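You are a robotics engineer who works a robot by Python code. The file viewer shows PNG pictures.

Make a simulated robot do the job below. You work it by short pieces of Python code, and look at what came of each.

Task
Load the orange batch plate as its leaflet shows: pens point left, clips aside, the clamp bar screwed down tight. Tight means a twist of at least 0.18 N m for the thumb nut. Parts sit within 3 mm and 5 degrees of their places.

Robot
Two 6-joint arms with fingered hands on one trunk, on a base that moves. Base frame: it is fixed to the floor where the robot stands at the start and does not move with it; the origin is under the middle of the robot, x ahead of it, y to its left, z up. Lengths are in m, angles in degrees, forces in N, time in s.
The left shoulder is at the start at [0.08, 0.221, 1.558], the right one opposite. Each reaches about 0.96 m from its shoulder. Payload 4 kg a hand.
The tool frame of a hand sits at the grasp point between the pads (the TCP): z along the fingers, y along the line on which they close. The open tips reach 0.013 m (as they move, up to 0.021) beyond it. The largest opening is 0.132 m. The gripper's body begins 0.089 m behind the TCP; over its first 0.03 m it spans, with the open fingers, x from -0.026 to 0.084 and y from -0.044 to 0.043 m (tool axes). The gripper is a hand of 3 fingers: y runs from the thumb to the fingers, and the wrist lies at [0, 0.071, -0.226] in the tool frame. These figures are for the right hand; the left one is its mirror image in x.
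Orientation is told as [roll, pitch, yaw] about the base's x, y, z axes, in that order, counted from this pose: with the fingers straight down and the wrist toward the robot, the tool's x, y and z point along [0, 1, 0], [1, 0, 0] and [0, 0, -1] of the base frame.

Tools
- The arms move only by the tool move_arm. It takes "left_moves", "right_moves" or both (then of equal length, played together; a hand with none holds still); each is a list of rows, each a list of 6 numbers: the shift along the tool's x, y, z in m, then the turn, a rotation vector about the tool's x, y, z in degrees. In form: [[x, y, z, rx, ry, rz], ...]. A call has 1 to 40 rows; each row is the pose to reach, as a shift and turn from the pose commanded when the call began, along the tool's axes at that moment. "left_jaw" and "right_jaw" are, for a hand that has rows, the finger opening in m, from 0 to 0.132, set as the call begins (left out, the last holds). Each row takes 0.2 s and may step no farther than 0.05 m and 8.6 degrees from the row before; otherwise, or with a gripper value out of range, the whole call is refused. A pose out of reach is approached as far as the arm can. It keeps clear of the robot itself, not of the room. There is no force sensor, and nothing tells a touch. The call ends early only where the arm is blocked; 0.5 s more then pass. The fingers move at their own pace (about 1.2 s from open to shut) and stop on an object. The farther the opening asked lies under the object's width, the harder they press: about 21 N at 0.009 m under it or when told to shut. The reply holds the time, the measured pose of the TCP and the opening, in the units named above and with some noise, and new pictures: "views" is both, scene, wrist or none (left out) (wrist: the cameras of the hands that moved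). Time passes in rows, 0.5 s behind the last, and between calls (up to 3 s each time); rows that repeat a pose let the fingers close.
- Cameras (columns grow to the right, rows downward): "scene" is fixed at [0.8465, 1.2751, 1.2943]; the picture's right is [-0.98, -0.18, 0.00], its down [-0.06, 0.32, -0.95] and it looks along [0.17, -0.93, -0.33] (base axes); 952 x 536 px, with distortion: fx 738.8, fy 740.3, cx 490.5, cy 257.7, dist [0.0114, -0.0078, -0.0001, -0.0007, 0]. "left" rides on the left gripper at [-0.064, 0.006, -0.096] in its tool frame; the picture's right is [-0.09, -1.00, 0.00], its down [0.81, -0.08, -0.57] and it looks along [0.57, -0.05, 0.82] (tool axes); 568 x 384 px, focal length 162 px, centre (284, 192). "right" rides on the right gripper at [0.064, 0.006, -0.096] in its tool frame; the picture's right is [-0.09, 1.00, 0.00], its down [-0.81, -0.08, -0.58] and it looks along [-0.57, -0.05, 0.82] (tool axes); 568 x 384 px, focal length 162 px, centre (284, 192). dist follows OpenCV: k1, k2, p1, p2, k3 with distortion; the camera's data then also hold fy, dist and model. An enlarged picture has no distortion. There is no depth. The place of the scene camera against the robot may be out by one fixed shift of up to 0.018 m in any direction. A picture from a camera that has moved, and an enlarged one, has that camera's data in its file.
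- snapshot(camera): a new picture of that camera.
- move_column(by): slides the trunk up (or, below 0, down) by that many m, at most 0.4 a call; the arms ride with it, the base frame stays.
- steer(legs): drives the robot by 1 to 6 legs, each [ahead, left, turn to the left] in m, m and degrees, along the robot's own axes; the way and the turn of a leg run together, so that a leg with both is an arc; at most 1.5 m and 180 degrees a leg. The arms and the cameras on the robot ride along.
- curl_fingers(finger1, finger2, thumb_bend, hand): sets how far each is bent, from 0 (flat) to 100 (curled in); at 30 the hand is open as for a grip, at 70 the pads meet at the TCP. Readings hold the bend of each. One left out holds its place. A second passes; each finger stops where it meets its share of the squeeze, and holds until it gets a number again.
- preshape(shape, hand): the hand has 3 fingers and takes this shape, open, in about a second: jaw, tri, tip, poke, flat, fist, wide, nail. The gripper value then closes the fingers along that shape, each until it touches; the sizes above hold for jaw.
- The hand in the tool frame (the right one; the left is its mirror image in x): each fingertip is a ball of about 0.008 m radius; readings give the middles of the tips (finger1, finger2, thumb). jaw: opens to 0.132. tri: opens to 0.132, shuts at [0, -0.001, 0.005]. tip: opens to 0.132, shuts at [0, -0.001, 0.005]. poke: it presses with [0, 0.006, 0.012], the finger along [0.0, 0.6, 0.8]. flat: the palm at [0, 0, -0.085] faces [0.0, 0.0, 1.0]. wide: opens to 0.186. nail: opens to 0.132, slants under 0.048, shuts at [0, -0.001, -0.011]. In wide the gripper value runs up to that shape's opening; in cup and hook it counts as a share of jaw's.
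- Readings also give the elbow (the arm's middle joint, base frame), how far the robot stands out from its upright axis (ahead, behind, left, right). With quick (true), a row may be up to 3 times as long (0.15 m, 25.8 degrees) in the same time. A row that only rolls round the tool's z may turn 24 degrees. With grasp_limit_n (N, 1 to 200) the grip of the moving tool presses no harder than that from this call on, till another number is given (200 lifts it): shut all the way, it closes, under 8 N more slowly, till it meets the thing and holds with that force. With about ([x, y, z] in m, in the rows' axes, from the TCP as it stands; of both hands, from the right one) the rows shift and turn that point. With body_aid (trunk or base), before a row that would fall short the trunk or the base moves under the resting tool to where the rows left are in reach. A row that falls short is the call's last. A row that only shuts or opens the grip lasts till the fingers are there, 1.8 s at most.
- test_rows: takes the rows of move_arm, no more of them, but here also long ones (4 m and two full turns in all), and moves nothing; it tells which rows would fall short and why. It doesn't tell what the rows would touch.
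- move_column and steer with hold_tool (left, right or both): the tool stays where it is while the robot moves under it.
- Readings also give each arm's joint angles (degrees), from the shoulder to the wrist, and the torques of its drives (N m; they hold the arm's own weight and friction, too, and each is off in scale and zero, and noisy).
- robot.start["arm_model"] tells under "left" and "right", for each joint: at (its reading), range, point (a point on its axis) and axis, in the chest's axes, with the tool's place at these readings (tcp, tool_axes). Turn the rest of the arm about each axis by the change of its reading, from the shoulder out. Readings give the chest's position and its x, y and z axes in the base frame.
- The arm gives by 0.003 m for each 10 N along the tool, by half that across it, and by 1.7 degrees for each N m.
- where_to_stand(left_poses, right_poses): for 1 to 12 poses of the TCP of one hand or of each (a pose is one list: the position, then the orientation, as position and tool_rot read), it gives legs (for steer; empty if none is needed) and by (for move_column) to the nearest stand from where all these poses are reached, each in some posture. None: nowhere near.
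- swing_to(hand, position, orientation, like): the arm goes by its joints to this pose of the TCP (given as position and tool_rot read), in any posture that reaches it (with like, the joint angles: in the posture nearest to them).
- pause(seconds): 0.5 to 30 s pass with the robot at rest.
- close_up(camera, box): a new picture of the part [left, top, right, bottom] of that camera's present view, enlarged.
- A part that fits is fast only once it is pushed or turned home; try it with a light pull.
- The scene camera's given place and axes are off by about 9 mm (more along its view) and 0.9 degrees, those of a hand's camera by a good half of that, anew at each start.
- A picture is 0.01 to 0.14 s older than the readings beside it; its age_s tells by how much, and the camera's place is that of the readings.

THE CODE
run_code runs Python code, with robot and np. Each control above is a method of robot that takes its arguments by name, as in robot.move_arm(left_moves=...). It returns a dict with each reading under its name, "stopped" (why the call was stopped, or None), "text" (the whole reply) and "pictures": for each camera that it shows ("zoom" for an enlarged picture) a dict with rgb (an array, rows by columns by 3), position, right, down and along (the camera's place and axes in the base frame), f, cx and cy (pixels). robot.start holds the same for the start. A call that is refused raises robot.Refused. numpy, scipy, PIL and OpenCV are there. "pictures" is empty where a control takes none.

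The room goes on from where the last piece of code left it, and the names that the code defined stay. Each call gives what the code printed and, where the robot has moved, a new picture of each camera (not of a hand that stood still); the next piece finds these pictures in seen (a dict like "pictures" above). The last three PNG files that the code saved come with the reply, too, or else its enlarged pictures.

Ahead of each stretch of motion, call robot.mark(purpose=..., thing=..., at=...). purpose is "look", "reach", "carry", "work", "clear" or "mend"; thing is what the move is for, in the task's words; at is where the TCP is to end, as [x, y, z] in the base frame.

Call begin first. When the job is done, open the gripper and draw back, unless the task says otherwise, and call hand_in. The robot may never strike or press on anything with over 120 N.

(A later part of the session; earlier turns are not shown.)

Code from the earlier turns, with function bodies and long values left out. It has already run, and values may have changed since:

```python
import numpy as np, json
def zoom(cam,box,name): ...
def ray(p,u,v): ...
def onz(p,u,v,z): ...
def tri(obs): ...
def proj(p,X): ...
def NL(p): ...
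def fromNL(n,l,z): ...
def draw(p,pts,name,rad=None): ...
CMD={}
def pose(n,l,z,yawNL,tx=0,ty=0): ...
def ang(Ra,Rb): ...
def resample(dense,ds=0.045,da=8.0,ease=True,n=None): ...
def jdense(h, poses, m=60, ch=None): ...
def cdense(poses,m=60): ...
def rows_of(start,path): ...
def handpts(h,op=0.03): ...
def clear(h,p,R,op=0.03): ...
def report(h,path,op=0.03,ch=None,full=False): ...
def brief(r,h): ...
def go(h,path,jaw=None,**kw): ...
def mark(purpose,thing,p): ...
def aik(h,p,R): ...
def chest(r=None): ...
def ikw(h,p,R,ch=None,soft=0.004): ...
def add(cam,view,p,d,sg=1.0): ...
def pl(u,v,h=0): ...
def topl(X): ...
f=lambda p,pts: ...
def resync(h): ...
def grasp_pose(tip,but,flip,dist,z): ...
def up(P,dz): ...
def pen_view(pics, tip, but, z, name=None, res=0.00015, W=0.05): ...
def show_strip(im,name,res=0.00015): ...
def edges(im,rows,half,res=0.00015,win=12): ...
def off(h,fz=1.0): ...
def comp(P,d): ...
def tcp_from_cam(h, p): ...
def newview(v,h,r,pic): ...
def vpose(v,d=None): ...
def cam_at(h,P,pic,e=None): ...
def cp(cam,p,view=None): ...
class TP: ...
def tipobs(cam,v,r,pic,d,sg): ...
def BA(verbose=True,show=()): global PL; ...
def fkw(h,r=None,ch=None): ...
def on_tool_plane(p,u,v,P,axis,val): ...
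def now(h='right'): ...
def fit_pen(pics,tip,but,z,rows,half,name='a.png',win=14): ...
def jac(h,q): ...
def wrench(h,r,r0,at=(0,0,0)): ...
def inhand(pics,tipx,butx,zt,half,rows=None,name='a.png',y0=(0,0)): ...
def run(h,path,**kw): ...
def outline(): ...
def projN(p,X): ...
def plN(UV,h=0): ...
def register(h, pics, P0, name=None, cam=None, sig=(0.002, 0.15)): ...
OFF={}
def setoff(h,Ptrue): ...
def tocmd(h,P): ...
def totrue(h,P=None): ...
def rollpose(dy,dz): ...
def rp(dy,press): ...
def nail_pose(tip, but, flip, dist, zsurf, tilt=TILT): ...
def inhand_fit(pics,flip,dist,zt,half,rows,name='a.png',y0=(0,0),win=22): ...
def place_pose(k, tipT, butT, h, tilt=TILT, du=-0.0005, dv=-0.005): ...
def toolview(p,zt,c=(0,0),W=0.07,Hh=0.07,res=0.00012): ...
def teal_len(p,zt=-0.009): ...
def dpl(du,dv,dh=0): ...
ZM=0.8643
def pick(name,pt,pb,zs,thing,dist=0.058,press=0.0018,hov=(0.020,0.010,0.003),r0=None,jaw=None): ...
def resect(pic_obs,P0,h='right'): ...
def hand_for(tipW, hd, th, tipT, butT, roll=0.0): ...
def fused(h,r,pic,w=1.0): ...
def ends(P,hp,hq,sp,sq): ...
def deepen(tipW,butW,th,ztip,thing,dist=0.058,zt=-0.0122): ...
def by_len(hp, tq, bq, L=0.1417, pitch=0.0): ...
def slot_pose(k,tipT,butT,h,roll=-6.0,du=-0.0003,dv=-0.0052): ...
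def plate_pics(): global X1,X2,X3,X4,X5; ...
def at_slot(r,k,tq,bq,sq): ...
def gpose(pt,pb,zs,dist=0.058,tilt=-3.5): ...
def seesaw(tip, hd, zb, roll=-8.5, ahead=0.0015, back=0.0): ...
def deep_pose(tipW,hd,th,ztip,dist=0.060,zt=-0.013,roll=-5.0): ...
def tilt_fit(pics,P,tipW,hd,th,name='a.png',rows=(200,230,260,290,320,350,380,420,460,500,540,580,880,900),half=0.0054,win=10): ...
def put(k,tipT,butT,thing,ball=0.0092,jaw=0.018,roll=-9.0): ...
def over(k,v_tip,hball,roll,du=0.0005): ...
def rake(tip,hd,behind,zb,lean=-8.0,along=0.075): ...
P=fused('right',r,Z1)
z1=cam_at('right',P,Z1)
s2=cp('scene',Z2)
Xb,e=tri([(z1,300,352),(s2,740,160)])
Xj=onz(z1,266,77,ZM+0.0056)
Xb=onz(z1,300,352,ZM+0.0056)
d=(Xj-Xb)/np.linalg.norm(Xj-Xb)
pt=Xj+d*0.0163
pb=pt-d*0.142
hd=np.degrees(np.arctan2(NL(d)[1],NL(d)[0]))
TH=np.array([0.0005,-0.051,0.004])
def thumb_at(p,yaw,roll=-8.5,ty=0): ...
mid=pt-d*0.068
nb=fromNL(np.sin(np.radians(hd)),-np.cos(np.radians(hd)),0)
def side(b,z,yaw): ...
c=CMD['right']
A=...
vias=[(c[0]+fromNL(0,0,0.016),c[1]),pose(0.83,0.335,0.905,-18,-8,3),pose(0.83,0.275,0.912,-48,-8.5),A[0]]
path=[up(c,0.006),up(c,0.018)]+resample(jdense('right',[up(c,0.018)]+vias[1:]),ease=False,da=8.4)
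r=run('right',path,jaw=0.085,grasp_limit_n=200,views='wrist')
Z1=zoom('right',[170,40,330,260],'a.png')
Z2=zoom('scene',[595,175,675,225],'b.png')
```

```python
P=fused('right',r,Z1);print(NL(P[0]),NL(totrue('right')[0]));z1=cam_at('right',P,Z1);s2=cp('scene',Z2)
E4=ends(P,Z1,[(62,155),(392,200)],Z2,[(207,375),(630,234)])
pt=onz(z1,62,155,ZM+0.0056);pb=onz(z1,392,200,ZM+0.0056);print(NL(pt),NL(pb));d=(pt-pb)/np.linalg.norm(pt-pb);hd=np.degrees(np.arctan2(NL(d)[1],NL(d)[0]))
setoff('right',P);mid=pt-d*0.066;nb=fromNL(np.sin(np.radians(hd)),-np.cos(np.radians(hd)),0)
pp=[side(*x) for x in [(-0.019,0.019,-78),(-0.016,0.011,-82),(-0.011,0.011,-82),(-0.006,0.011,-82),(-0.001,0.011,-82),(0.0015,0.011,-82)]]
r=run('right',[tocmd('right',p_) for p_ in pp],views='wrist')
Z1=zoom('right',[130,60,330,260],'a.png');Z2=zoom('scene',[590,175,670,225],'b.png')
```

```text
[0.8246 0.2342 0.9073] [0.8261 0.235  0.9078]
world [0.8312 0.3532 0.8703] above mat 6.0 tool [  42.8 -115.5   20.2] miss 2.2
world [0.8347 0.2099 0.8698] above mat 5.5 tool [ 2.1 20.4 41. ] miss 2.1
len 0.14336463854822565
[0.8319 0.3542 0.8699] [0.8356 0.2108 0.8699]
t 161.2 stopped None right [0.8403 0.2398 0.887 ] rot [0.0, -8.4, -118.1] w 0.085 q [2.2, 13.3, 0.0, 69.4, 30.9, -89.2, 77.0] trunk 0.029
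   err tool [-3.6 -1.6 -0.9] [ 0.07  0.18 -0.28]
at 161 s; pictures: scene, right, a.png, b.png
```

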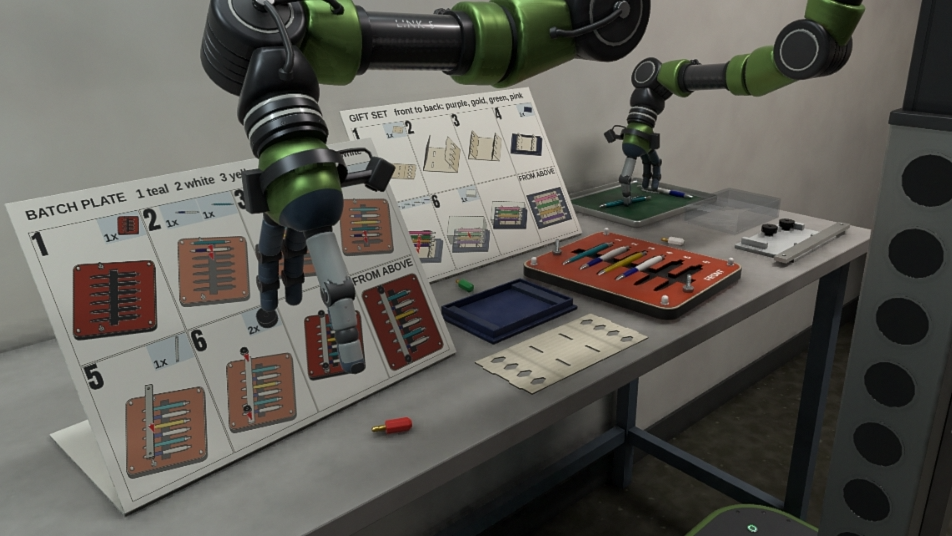

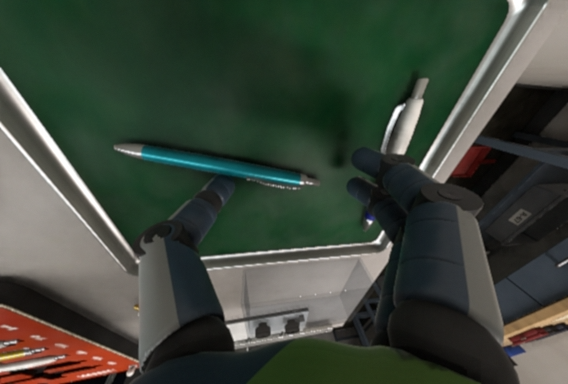

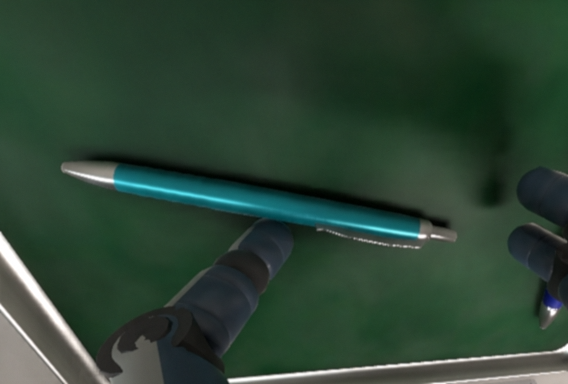

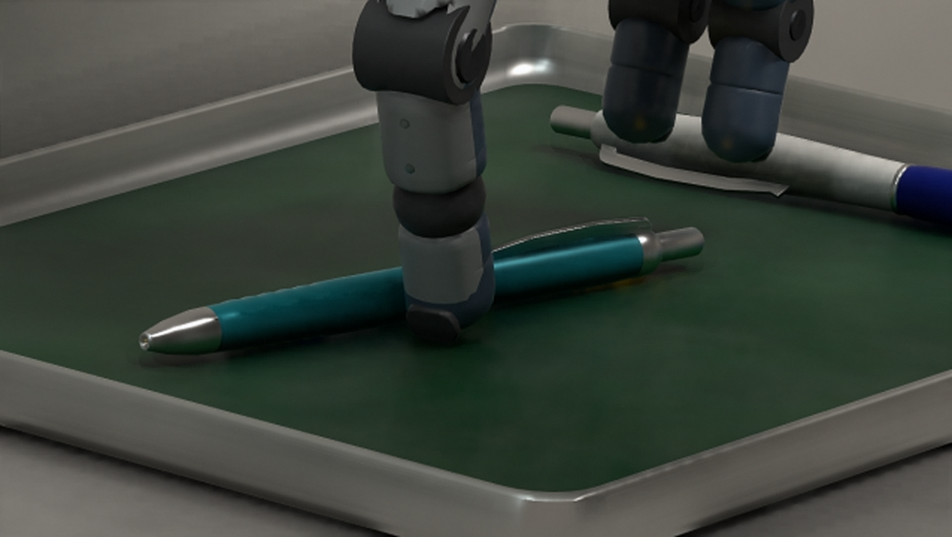

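```python
P=fused('right',r,Z1);print(NL(P[0]),NL(totrue('right')[0]));z1=cam_at('right',P,Z1);s2=cp('scene',Z2)
E4=ends(P,Z1,[(61,167),(456,236)],Z2,[(144,342),(697,241)])
pt=onz(z1,61,167,ZM+0.0056);pb=onz(z1,456,236,ZM+0.0056);print(NL(pt),NL(pb));d=(pt-pb)/np.linalg.norm(pt-pb);hd=np.degrees(np.arctan2(NL(d)[1],NL(d)[0]));print(hd)
setoff('right',P);mid=pt-d*0.064;nb=fromNL(np.sin(np.radians(hd)),-np.cos(np.radians(hd)),0)
tb=P[0]+P[1]@TH;print('thumb now',(tb-mid)@nb,tb[2]-ZM)
Rr=0.0142;al=np.radians([-23,-13,-1,11,23]);roll_=[(0.0057*(a-al[0])*Rr/0.0057+Rr*np.sin(a),0.0057+Rr*np.cos(a)-0.0020) for a in al];print(np.round(roll_,4))
st=[(-0.0135,0.017),(-0.0075,0.0225),(roll_[0][0],0.0195)]+roll_+[(roll_[-1][0]+0.0005,0.021),(roll_[-1][0]+0.001,0.030)]
pp=[side(b,z,-85) for b,z in st];report('right',pp,0.085)
print(max(NL(p[0]+p[1]@np.array([0.084,0,-0.1]))[0] for p in pp))
r=run('right',[tocmd('right',p_) for p_ in pp],views='wrist')
Z1=zoom('right',[130,60,330,260],'a.png');Z2=zoom('scene',[585,175,665,225],'b.png')
```

```text
[0.8412 0.2399 0.8864] [0.8416 0.2388 0.8868]
world [0.8618 0.3512 0.8702] above mat 5.9 tool [  36.3 -108.4    0.1] miss 2.3
world [0.83   0.2111 0.8696] above mat 5.3 tool [-15.3  24.1  20.5] miss 1.0
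len 0.14366267960218151
[0.8625 0.3522 0.8699] [0.8306 0.2116 0.8699]
77.20875480685419
thumb now -0.013322977726531467 0.010568833953950585
[[-0.0055  0.0168]
 [-0.0007  0.0175]
 [ 0.0052  0.0179]
 [ 0.0111  0.0176]
 [ 0.0169  0.0168]]
right 10 rows, joint margin 25.9 {'wall': 0.021, 'leaf2': 0.181, 'leaf1': 0.7, 'box': 0.118, 'nuts': 0.253, 'studs': 0.364}
0.9520708426698
t 164.0 stopped None right [0.8705 0.2351 0.9073] rot [-0.1, -8.3, -121.9] w 0.0847 q [2.5, 17.4, 0.0, 67.2, 31.4, -89.2, 80.9] trunk 0.029
   err tool [-2.1 -0.2 -1.6] [ 0.15 -0.02  0.26]
at 164 s; pictures: scene, right, a.png, b.png
```

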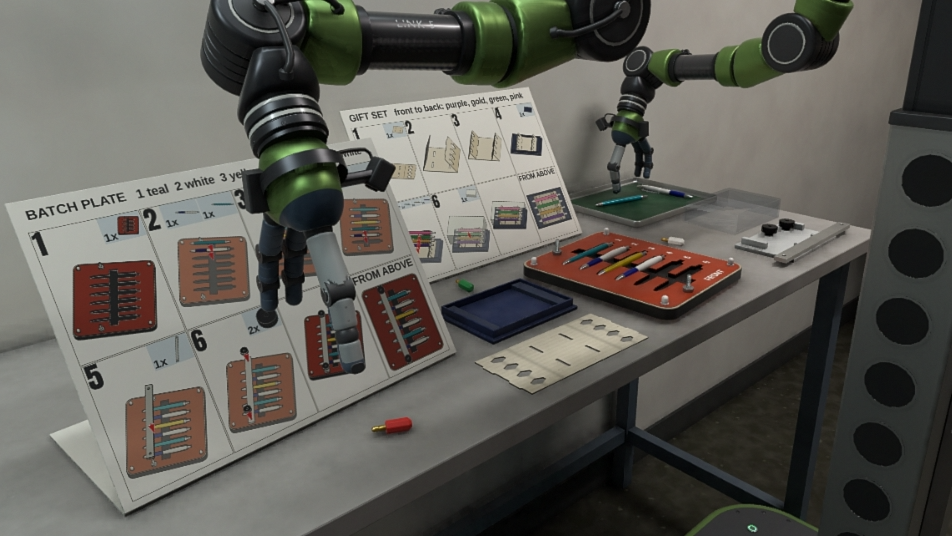

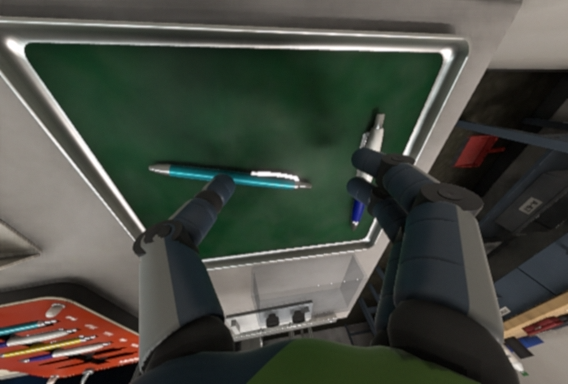

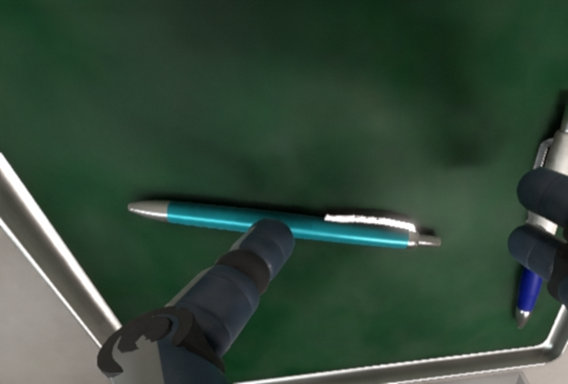

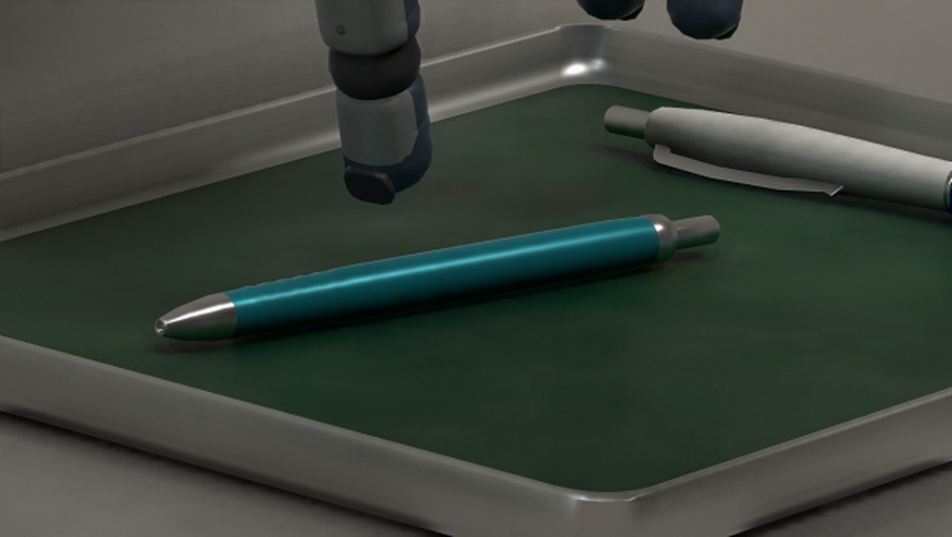

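```python
P=fused('right',r,Z1);print(NL(P[0]),NL(totrue('right')[0]));z1=cam_at('right',P,Z1);s2=cp('scene',Z2)
E4=ends(P,Z1,[(128,206),(440,241)],Z2,[(160,327),(713,228)])
pt=np.r_[E4[0][:2],ZM+0.0056];pb=np.r_[E4[1][:2],ZM+0.0056];d=(pt-pb)/np.linalg.norm(pt-pb);hd=np.degrees(np.arctan2(NL(d)[1],NL(d)[0]));print(hd)
setoff('right',P)
H=seesaw(pt,hd,0.023);c=CMD['right'];Hc=tocmd('right',H)
path=resample(cdense([c,up(cdense([c,Hc],3)[1],0.002),Hc]),ds=0.03,da=7);report('right',path,0.085)
mark('reach','teal pen',seesaw(pt,hd,0.011)[0])
r=run('right',path,views='wrist')
A=zoom('right',[200,150,280,204],'a.png');B=zoom('scene',[580,185,620,212],'b.png');C=zoom('right',[320,125,410,215],'c.png')
P=fused('right',r,A);print(NL(P[0]),NL(totrue('right')[0]))
T=[P[0]+P[1]@np.array(t) for t in r['right_fingertips']];a=cam_at('right',P,A);b=cp('scene',B)
draw(a,T,'a.png',0.008);draw(b,T,'b.png',0.008);print(proj(a,T[2]),proj(b,T[2]))
```

```text
[0.87   0.2362 0.9068] [0.8697 0.2361 0.9058]
world [0.8738 0.3474 0.8699] above mat 5.6 tool [  12.9 -114.7   20.4] miss 1.4
world [0.8414 0.2084 0.8696] above mat 5.3 tool [-30.8  19.7  40.6] miss 1.3
len 0.14277772423022989
76.9047750352186
right 4 rows, joint margin 28.1 {'wall': 0.019, 'leaf2': 0.126, 'leaf1': 0.652, 'box': 0.134, 'nuts': 0.28, 'studs': 0.332}
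t 165.5 stopped None right [0.8638 0.2999 0.8992] rot [-0.1, -8.5, -139.4] w 0.0847 q [-5.3, 14.5, 0.0, 69.8, 31.0, -75.8, 102.5] trunk 0.029
   err tool [-1.3 -0.4 -1.6] [ 0.05 -0.03 -0.05]
[0.8628 0.3007 0.8984] [0.8623 0.3004 0.8988]
[171.0956 253.4295] [397.1965 257.1371]
at 165 s; pictures: scene, right, c.png, a.png, b.png
```

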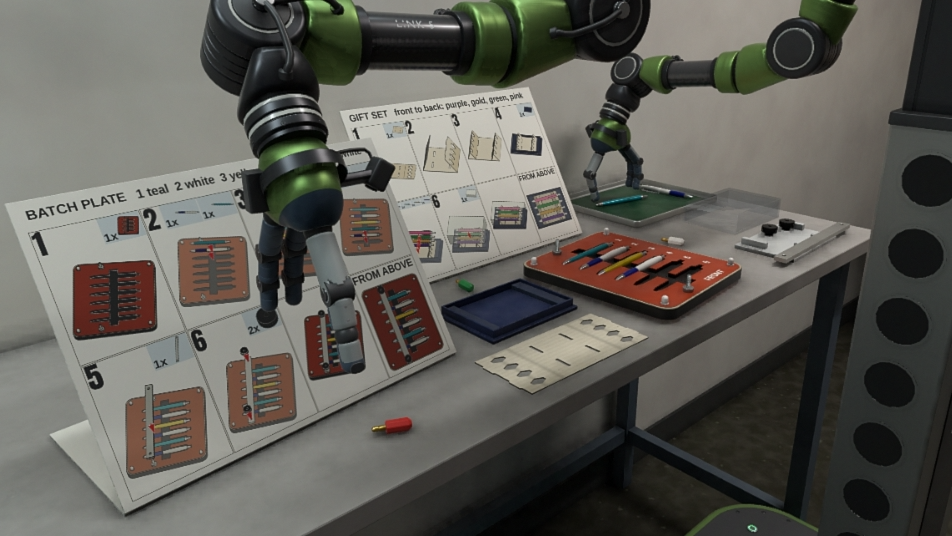

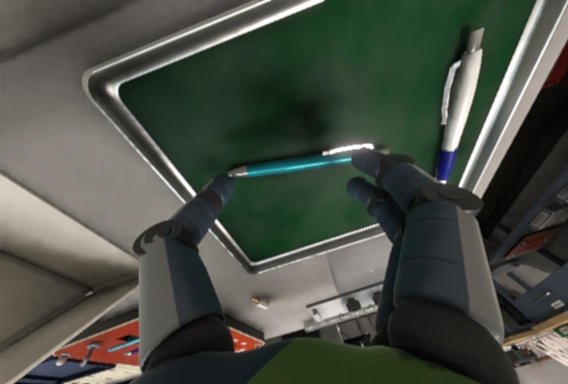

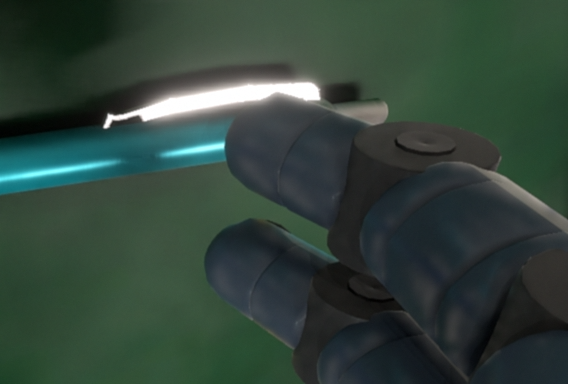

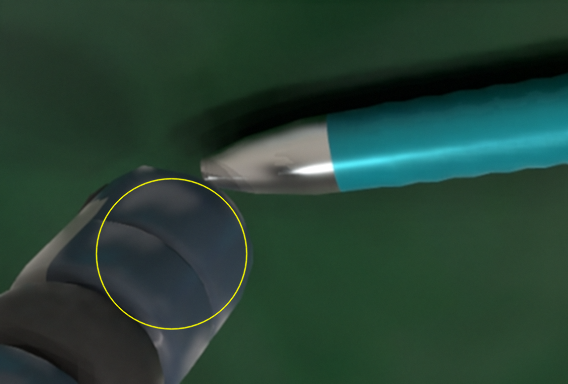

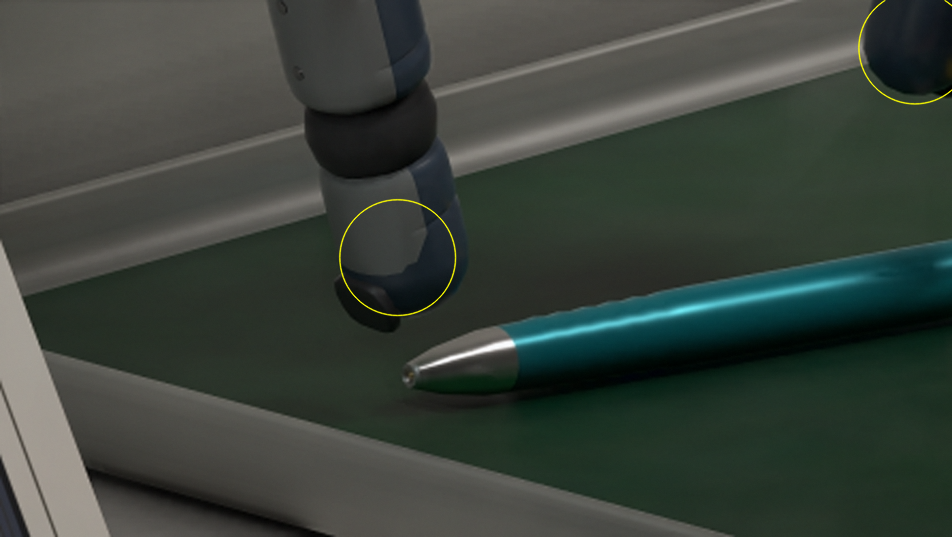

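```python
Xt,e=tri([(a,205,170),(b,409,376)]);print('tip',NL(Xt),e)
Xc,e=tri([(a,334,152),(b,508,358)]);print('junction',NL(Xc),e)
Xb,e=tri([(a,172,250),(b,402,257)]);print('thumb',NL(Xb),e,NL(T[2]),P[1].T@(Xb-P[0]))
cC=cam_at('right',P,C);Xe=onz(cC,386,111,ZM+0.0056);print('but',NL(Xe))
tip=np.r_[((Xt+onz(a,205,170,ZM+0.0056))/2)[:2],ZM+0.0056];d=NL(tip-Xe);hd=np.degrees(np.arctan2(d[1],d[0]));print(NL(tip),hd)
setoff('right',P);TH=P[1].T@(Xb-P[0])
pp=[seesaw(tip,hd,zb,roll=rl) for zb,rl in ((0.019,-9),(0.015,-9.5),(0.0128,-9.5),(0.0107,-9.5))]
mark('work','teal pen',pp[-1][0]);r0=r
r=run('right',[tocmd('right',p_) for p_ in pp],views='wrist');print(r['right_fingertips'],wrench('right',r,r0)[0])
Z1=zoom('right',[150,110,420,290],'a.png');Z2=zoom('scene',[580,170,670,221],'b.png')
```

```text
tip [0.8739 0.3474 0.8697] [0.0007886273001793995, 0.0007886273001792436]
junction [0.8697 0.332  0.8699] [0.0015318378252202759, 0.0015318378252203065]
thumb [0.8743 0.3489 0.887 ] [0.00036141042528324276, 0.0003614104252834699] [0.8743 0.3493 0.8871] [ 0.0004 -0.0507  0.0041]
but [0.8412 0.2091 0.8699]
[0.8743 0.3476 0.8699] 76.57066257522678
t 166.9 stopped None right [0.8617 0.2996 0.8887] rot [0.4, -9.5, -140.0] w 0.0848 q [-5.9, 14.7, 0.0, 67.9, 30.0, -73.5, 102.9] trunk 0.029
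   err tool [-3.1  0.9 -2. ] [0.09 0.4  0.08]
[[0.0114, 0.05, 0.0047], [-0.0121, 0.0504, 0.0064], [-0.0002, -0.0522, 0.0037]] [-0.6  0.5 -2.1]
at 167 s; pictures: scene, right, a.png, b.png
```

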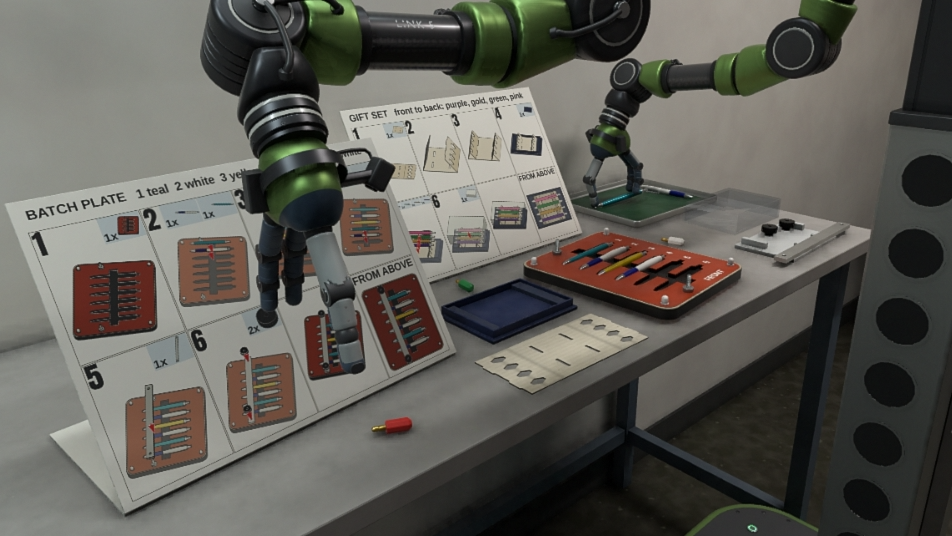

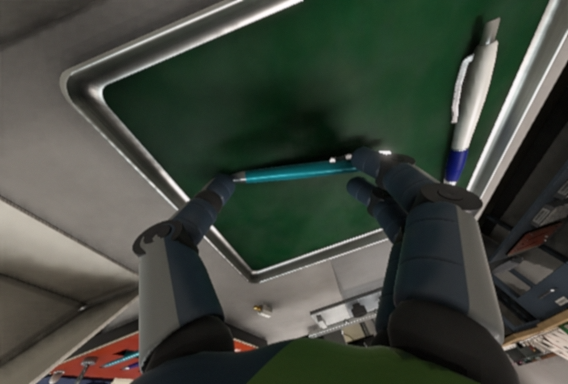

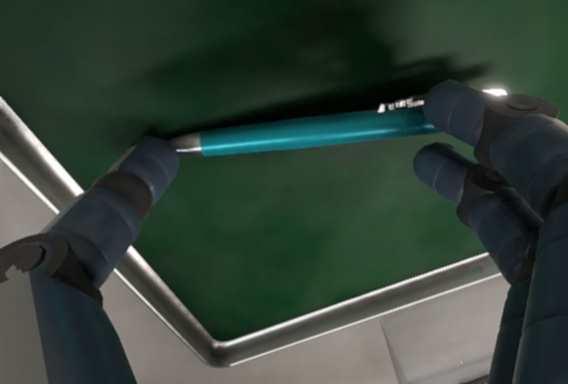

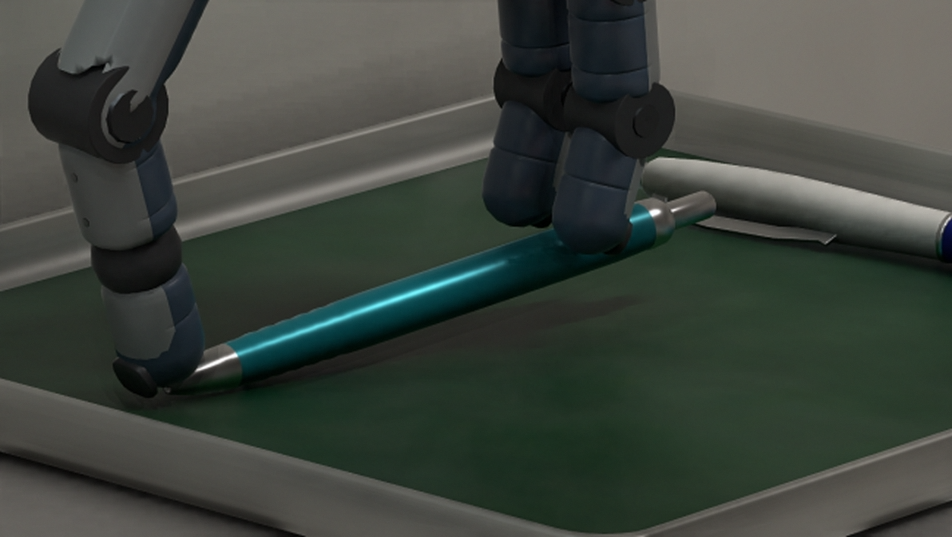

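```python
P=fused('right',r,Z1);z1=cam_at('right',P,Z1);s2=cp('scene',Z2);print(NL(P[0]),NL(totrue('right')[0]))
Xj,e=tri([(z1,201,144),(s2,234,363)]);print('junc',NL(Xj),(Xj[2]-ZM)*1e3,e)
o,dd=ray(s2,710,204);pl_n=np.cross(ray(z1,201,144)[1],ray(z1,420,121)[1]);s=((z1['position']-o)@pl_n)/(dd@pl_n);Xe=o+dd*s;print('but',NL(Xe),(Xe[2]-ZM)*1e3,np.linalg.norm(Xe-Xj))
ax=(Xe-Xj)/np.linalg.norm(Xe-Xj);print('theta',np.degrees(np.arcsin(ax[2])),'hd',np.degrees(np.arctan2(-NL(ax)[1],-NL(ax)[0])))
for t in r['right_fingertips']:
    X=P[0]+P[1]@np.array(t);v=X-Xj;s=v@ax;w=v-ax*s;print('along',round(s*1e3+16.3,1),'lat',round((w@P[1][:,0])*1e3,1),'up',round(w[2]*1e3,1),'h',round((X[2]-ZM)*1e3,1))
```

```text
[0.8623 0.3009 0.888 ] [0.8628 0.3012 0.8874]
junc [0.8699 0.3322 0.8695] 5.166235976874933 [0.001750413609779193, 0.0017504136097792706]
but [0.8416 0.2084 0.8856] 21.266789883615967 0.12803294225257233
theta 7.224254972787273 hd 77.11067831981103
along 100.9 lat 10.4 up 11.6 h 27.4
along 101.1 lat -13.1 up 9.8 h 25.7
along -1.4 lat -0.0 up 8.5 h 11.4
at 167 s; pictures: none, as the robot has not moved
```

```python
hs=[hd-3,hd-10,hd-18,hd-26,hd-34,hd-42,hd-50,hd-56,hd-60,hd-62,hd-62.5];ss=[0,0.5,1,1.5,2,3,5,7,9,7.5,3]
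Cp=tip-fromNL(np.cos(np.radians(hd)),np.sin(np.radians(hd)),0)*0.005;pp=[];hp_=hd
for i,(h_,s_) in enumerate(zip(hs,ss)):
    hm=np.radians((h_+hp_)/2);Cp=Cp-fromNL(np.cos(hm),np.sin(hm),0)*s_/1e3;hp_=h_
    t_=Cp+fromNL(np.cos(np.radians(h_)),np.sin(np.radians(h_)),0)*0.005
    pp.append(seesaw(t_,h_,0.0104,roll=-10.0 if i==0 else -10.6))
print(NL(t_),h_,'rim at',(NL(t_)[0]-0.7305)/np.cos(np.radians(h_))/0.991);tipP=t_;hdP=h_
report('right',pp,0.085);mark('work','teal pen',pp[-1][0])
r=run('right',[tocmd('right',p_) for p_ in pp],views='wrist');print(r['right_fingertips'],wrench('right',r,r0)[0])
Z1=zoom('right',[150,110,420,290],'a.png');Z2=zoom('scene',[590,170,700,232],'b.png')
```

```text
[0.8433 0.327  0.8699] 14.070662575226777 rim at 0.11738200575006758
right 11 rows, joint margin -6.3 {'wall': 0.029, 'leaf2': 0.118, 'leaf1': 0.623, 'box': 0.037, 'nuts': 0.176, 'studs': 0.312}
right hand would fall short: row 9, 10, 11 (row 9: joint 6 at its end (1 is at the shoulder); short by 0.004 m and 2.0 degrees; no clear posture reaches the last pose from here; it does with the base 0.071 m ahead and 0.071 to the left; it does with the tool turned by [-14.0, -6.0, 2.0] degrees about the base axes; with body_aid the robot looks for a place from which the rows are in reach)
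right fingertips at the last pose, as now bent (base frame): [[0.778, -0.213, 0.892], [0.787, -0.191, 0.891], [0.875, -0.241, 0.874]]
Traceback (most recent call last):
  File "code176", line 10, in <module>
    r=run('right',[tocmd('right',p_) for p_ in pp],views='wrist');print(r['right_fingertips'],wrench('right',r,r0)[0])
                                                                        ~^^^^^^^^^^^^^^^^^^^^
TypeError: 'NoneType' object is not subscriptable
at 167 s; pictures: scene
```

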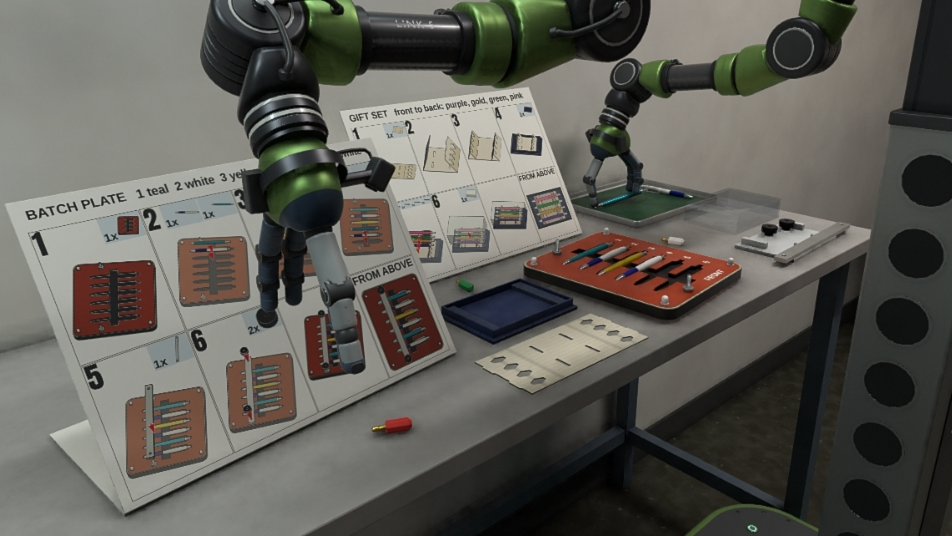

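```python
hs=np.array([73.6,66.6,58.6,50.6,42.6,35,29.5,26,24.5,24,24]);ss=[0,0.5,1,2,3,5,8,10,10,8,3.2]
Cp=tip-fromNL(np.cos(np.radians(hd)),np.sin(np.radians(hd)),0)*0.005;pp=[];hp_=hd
for i,(h_,s_) in enumerate(zip(hs,ss)):
    hm=np.radians((h_+hp_)/2);Cp=Cp-fromNL(np.cos(hm),np.sin(hm),0)*s_/1e3;hp_=h_
    t_=Cp+fromNL(np.cos(np.radians(h_)),np.sin(np.radians(h_)),0)*0.005
    pp.append(seesaw(t_,h_,0.0104,roll=-10.0 if i==0 else -10.6))
print(NL(t_),h_,'rim at',(NL(t_)[0]-0.7305)/np.cos(np.radians(h_))/0.991);tipP=t_;hdP=h_
report('right',pp,0.085);mark('work','teal pen',pp[-1][0])
rr=run('right',[tocmd('right',p_) for p_ in pp],views='wrist')
if rr:
    r=rr;print(r['right_fingertips'],wrench('right',r,r0)[0])
    Z1=zoom('right',[150,110,420,290],'a.png');Z2=zoom('scene',[590,170,700,232],'b.png')
```

```text
[0.835  0.3186 0.8699] 24.0 rim at 0.1154653806613731
right 11 rows, joint margin 8.7 {'wall': 0.029, 'leaf2': 0.119, 'leaf1': 0.638, 'box': 0.027, 'nuts': 0.174, 'studs': 0.32}
t 169.6 stopped None right [0.7914 0.2966 0.8883] rot [0.3, -10.5, 167.5] w 0.0849 q [-9.9, 0.7, 0.0, 85.5, 8.2, -57.4, 163.1] trunk 0.029
   err tool [ 0.3  2.7 -0.6] [0.17 0.23 0.  ]
[[0.0114, 0.05, 0.0047], [-0.0121, 0.0504, 0.0064], [-0.0002, -0.0522, 0.0037]] [-1.5  0.2 -2.3]
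at 170 s; pictures: scene, right, a.png, b.png
```

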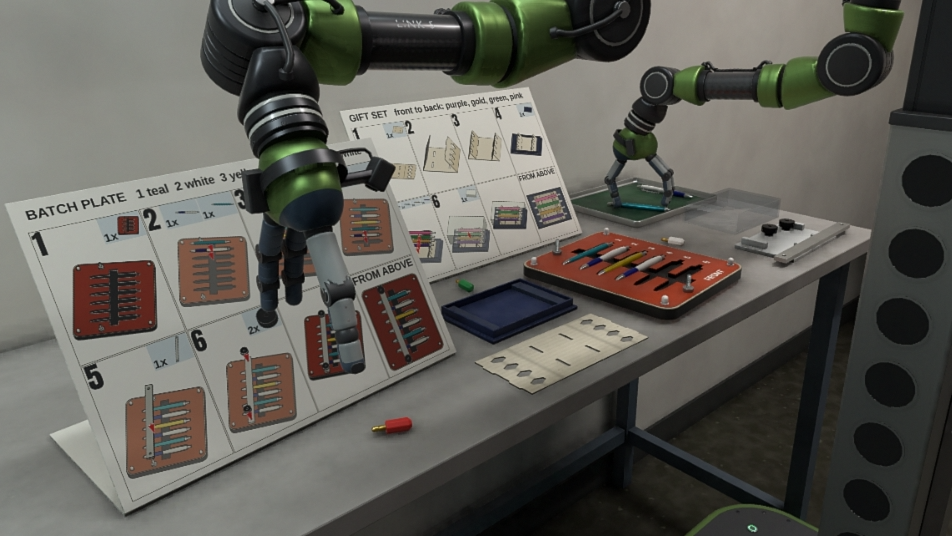

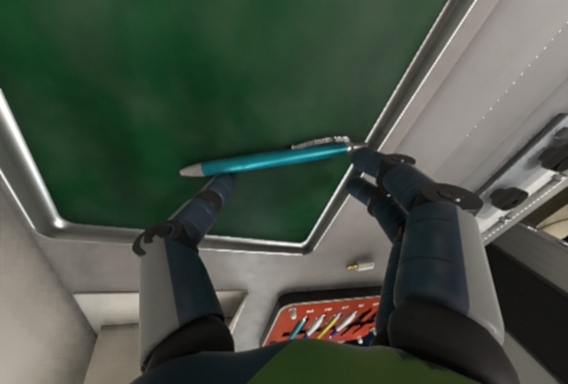

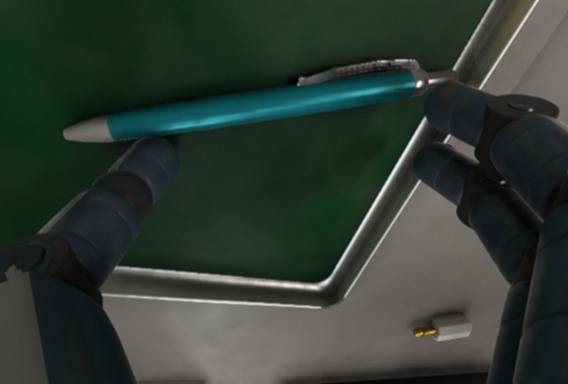

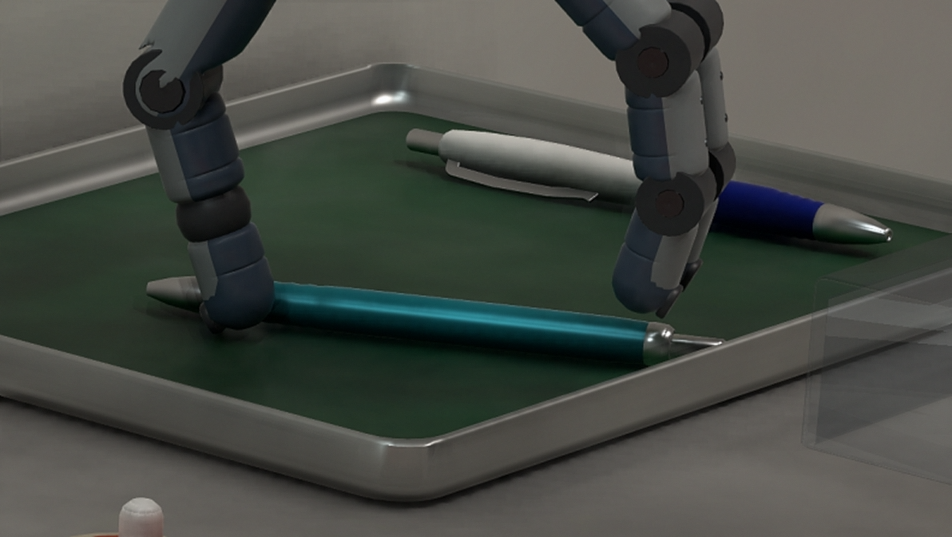

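```python
P=fused('right',r,Z1);z1=cam_at('right',P,Z1);s2=cp('scene',Z2);print(NL(P[0]),NL(totrue('right')[0]))
E4=ends(P,Z1,[(63,134),(417,80)],Z2,[(148,289),(647,340)])
pt=onz(z1,63,134,ZM+0.0056);pe=onz(z1,417,80,ZM+0.0056);d=(pt-pe)/np.linalg.norm(pt-pe);hd=np.degrees(np.arctan2(NL(d)[1],NL(d)[0]));print(NL(pt),NL(pe),hd,NL(pt-d*0.143))
setoff('right',P);c=CMD['right']
H=seesaw((pt+np.r_[E4[0][:2],pt[2]])/2,hd,0.023,roll=-9);Hc=tocmd('right',H)
path=[up(c,0.008),up(cdense([c,Hc],5)[1],0.014),up(cdense([c,Hc],5)[3],0.006),Hc];report('right',path,0.085)
print(robot.test_rows(right_moves=rows_of(c,path))['text'])
```

```text
[0.7916 0.2986 0.8876] [0.7914 0.2997 0.888 ]
world [0.8674 0.3163 0.8698] above mat 5.5 tool [ 14.6 -78.4   3.7] miss 1.0
world [0.7527 0.2666 0.8709] above mat 6.6 tool [13.4 44.6 25.4] miss 2.6
len 0.12490789182435502
[0.8678 0.3166 0.8699] [0.7507 0.2661 0.8699] 23.33266738936089 [0.7364 0.2599 0.8699]
right 4 rows, joint margin 9.0 {'wall': 0.089, 'leaf2': 0.14, 'leaf1': 0.645, 'box': 0.029, 'nuts': 0.176, 'studs': 0.326}
every row is in reach
right fingertips at the last pose, as now bent (base frame): [[0.788, -0.251, 0.902], [0.793, -0.228, 0.901], [0.889, -0.262, 0.887]]
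at 170 s; pictures: scene
```

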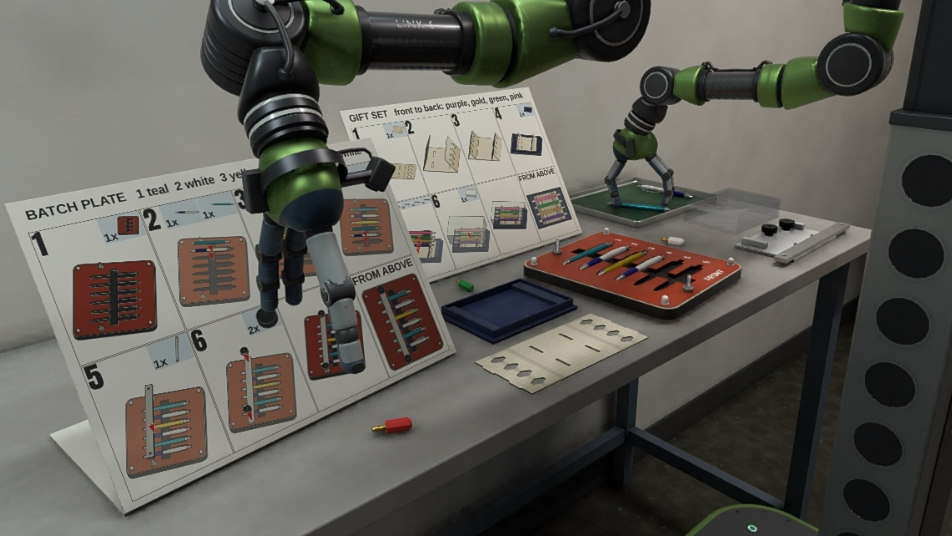

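```python
mark('mend','teal pen',seesaw(pt,hd,0.011)[0])
r=run('right',path,views='wrist')
A=zoom('right',[200,150,280,204],'a.png');B=zoom('scene',[592,183,632,210],'b.png');C=zoom('right',[320,125,410,215],'c.png')
P=fused('right',r,A);print(NL(P[0]),NL(totrue('right')[0]))
T=[P[0]+P[1]@np.array(t) for t in r['right_fingertips']];a=cam_at('right',P,A);b=cp('scene',B)
draw(a,T,'a.png',0.008);draw(b,T,'b.png',0.008);print(proj(a,T[2]),proj(b,T[2]))
```

```text
t 171.0 stopped None right [0.8225 0.2964 0.8988] rot [0.2, -9.0, 167.1] w 0.0849 q [-8.7, 4.4, 0.0, 82.9, 9.1, -57.4, 162.1] trunk 0.029
   err tool [-0.4  2.9  0.5] [ 0.16  0.3  -0.22]
[0.8232 0.2973 0.8987] [0.8234 0.2978 0.8992]
[161.9199 259.1774] [382.4823 252.5443]
at 171 s; pictures: scene, right, c.png, a.png, b.png
```

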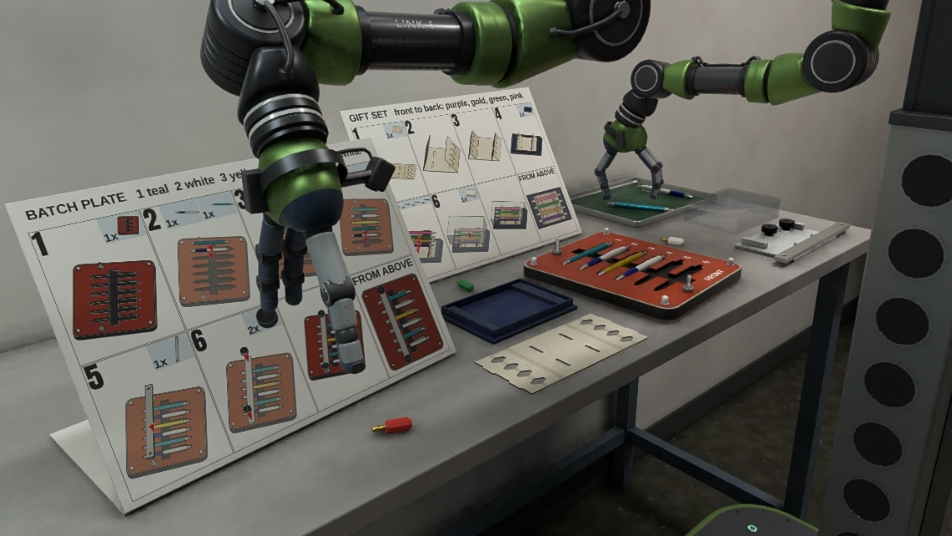

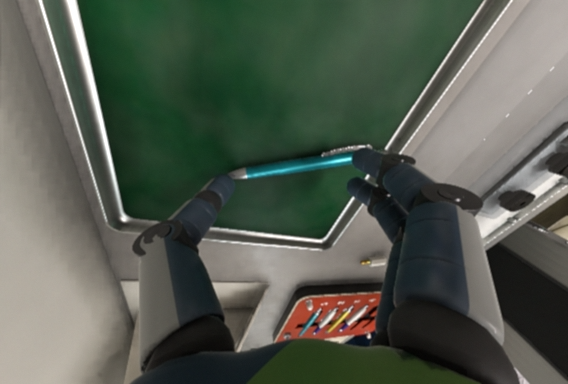

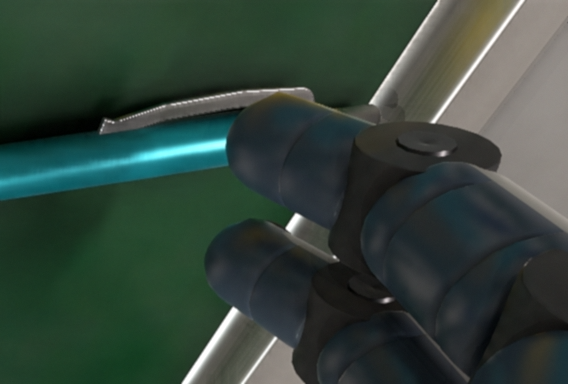

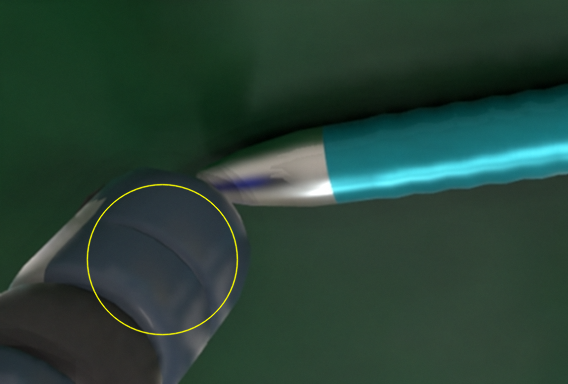

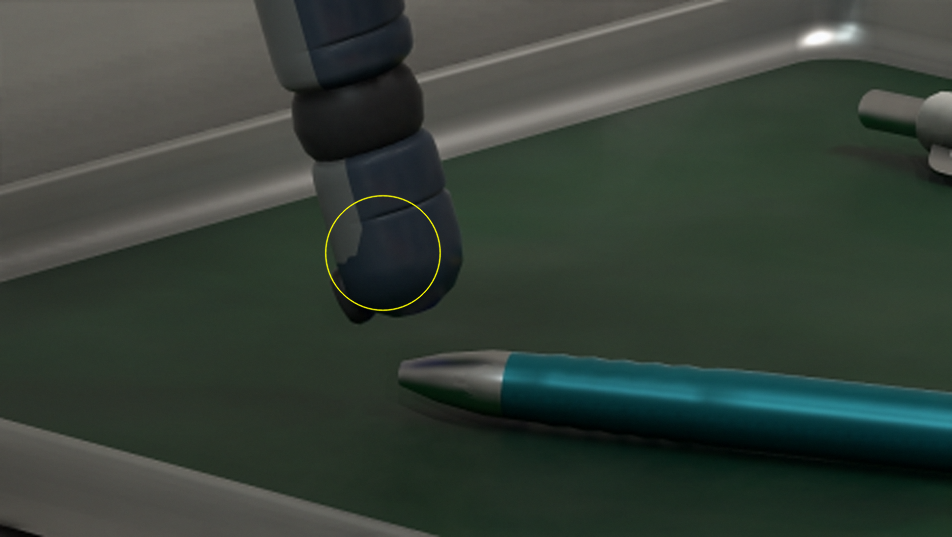

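```python
Xt,e=tri([(a,200,182),(b,402,373)]);print('tip',NL(Xt),e)
Xc,e=tri([(a,328,164),(b,504,384)]);print('junction',NL(Xc),e)
Xb,e=tri([(a,168,251),(b,400,255)]);print('thumb',NL(Xb),e,NL(T[2]),P[1].T@(Xb-P[0]))
cC=cam_at('right',P,C);Xe=onz(cC,100,160,ZM+0.0056);print('mid',NL(Xe))
tip=np.r_[Xt[:2],ZM+0.0056];d=NL(onz(a,328,164,ZM+0.0056)-Xe);print(np.degrees(np.arctan2(d[1],d[0])),hd)
setoff('right',P);TH=P[1].T@(Xb-P[0])
pp=[seesaw(tip,hd,zb,roll=rl) for zb,rl in ((0.019,-9),(0.015,-9.3),(0.0128,-9.3),(0.0105,-9.3))]
mark('work','teal pen',pp[-1][0]);r0=r
r=run('right',[tocmd('right',p_) for p_ in pp],views='wrist');print(r['right_fingertips'],wrench('right',r,r0)[0])
Z1=zoom('right',[150,110,420,290],'a.png');Z2=zoom('scene',[590,170,700,232],'b.png');A=zoom('right',[200,150,280,204],'c.png')
```

```text
tip [0.8674 0.3166 0.8701] [0.0008807381742675042, 0.0008807381742674269]
junction [0.8536 0.311  0.87  ] [0.000655308263937603, 0.0006553082639376144]
thumb [0.8688 0.3163 0.8868] [0.0006979660014802013, 0.000697966001480272] [0.8699 0.3178 0.8869] [ 0.0008 -0.0507  0.0041]
mid [0.7926 0.286  0.8699]
22.41689018653171 23.33266738936089
t 172.2 stopped None right [0.8229 0.2988 0.889 ] rot [-0.4, -9.2, 166.6] w 0.0849 q [-8.8, 5.1, 0.0, 80.4, 9.3, -55.7, 162.5] trunk 0.029
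   err tool [-1.5  2.3 -1.5] [ 0.26 -0.22  0.11]
[[0.0114, 0.05, 0.0047], [-0.0121, 0.0504, 0.0064], [-0.0002, -0.0522, 0.0037]] [-0.4  0.1 -1.7]
at 172 s; pictures: scene, right, a.png, b.png, c.png
```

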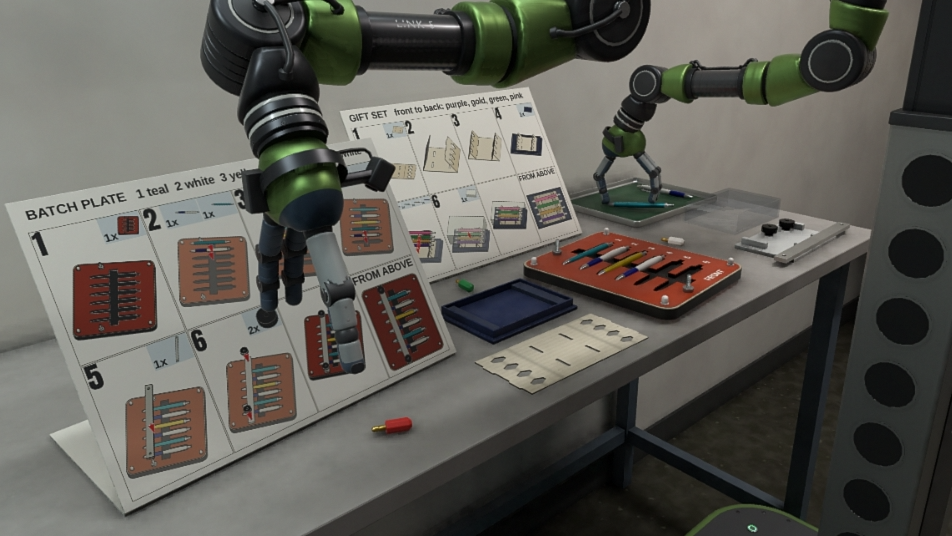

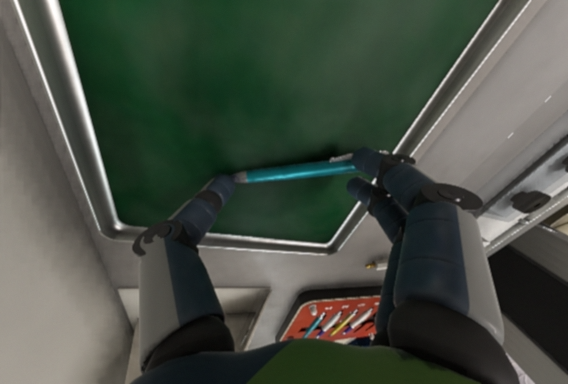

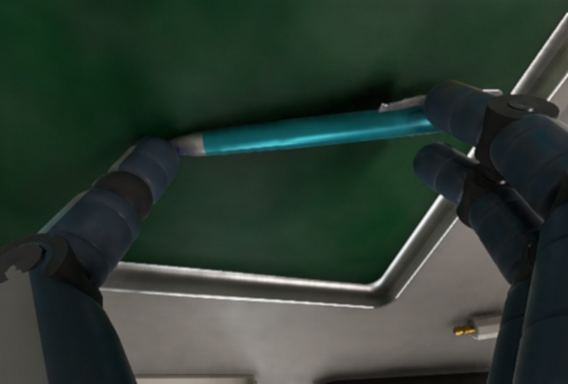

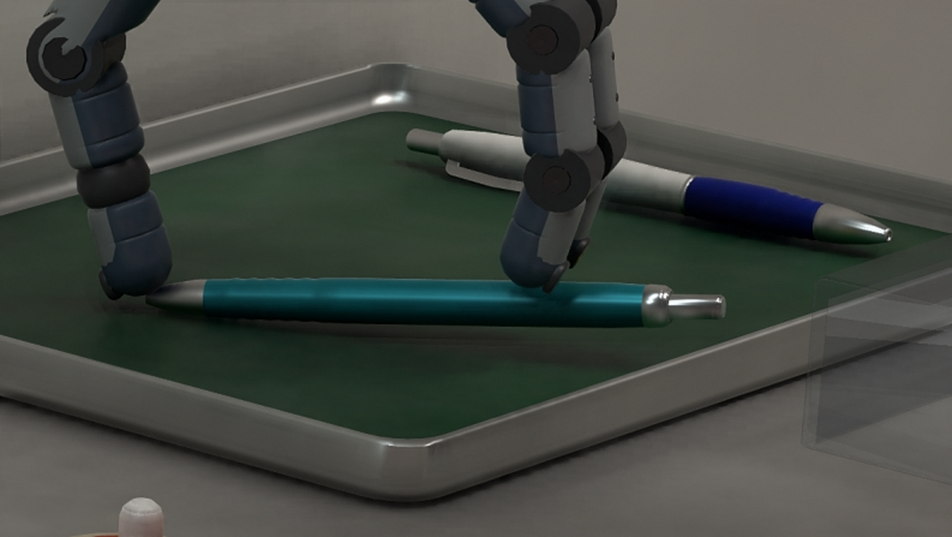

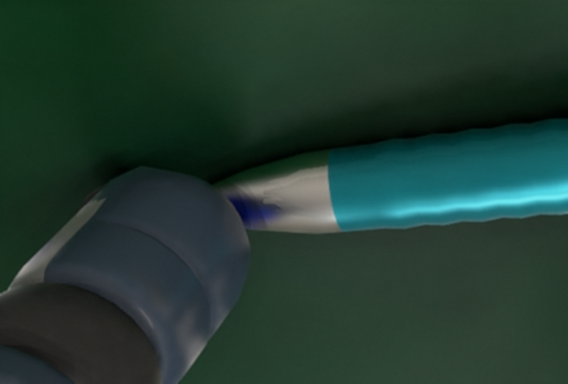

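```python
def ss_state(r,Z1,Z2,A,jq,js,bs,rq,thq=None,ths=None):
    P=fused('right',r,Z1);z1=cam_at('right',P,Z1);s2=cp('scene',Z2);print(NL(P[0]),NL(totrue('right')[0]))
    Xj,e=tri([(cam_at('right',P,A),*jq),(s2,*js)]);print('junc',NL(Xj),(Xj[2]-ZM)*1e3,e)
    o,dd=ray(s2,*bs);n_=np.cross(ray(cam_at('right',P,A),*jq)[1],ray(z1,*rq)[1]);s=((z1['position']-o)@n_)/(dd@n_);Xe=o+dd*s;print('but',NL(Xe),(Xe[2]-ZM)*1e3,np.linalg.norm(Xe-Xj))
    ax=(Xe-Xj)/np.linalg.norm(Xe-Xj);print('theta',np.degrees(np.arcsin(ax[2])),'hd',np.degrees(np.arctan2(-NL(ax)[1],-NL(ax)[0])))
    pts=[P[0]+P[1]@np.array(t) for t in r['right_fingertips']]
    if thq: pts.append(tri([(cam_at('right',P,A),*thq),(s2,*ths)])[0])
    for X in pts:
        v=X-Xj;s=v@ax;w=v-ax*s;print('along',round(s*1e3+16.3,1),'lat',round((w@P[1][:,0])*1e3,1),'up',round(w[2]*1e3,1),'h',round((X[2]-ZM)*1e3,1))
    return P
P=ss_state(r,Z1,Z2,A,(333,190),(204,298),(721,306),(420,122),(169,249),(137,262))
```

```text
[0.8239 0.2989 0.8878] [0.8232 0.2984 0.887 ]
junc [0.854  0.3106 0.8689] 4.5646395772996895 [0.00023791414804908258, 0.0002379141480490454]
but [0.7368 0.2629 0.8814] 17.128696756581128 0.1272112741242639
theta 5.668074283205986 hd 22.128577042382897
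along 100.4 lat 11.8 up 13.9 h 26.8
along 101.3 lat -11.7 up 12.3 h 25.3
along -1.5 lat -1.7 up 8.7 h 11.5
along -0.1 lat -0.3 up 8.9 h 11.9
at 172 s; pictures: none, as the robot has not moved
```

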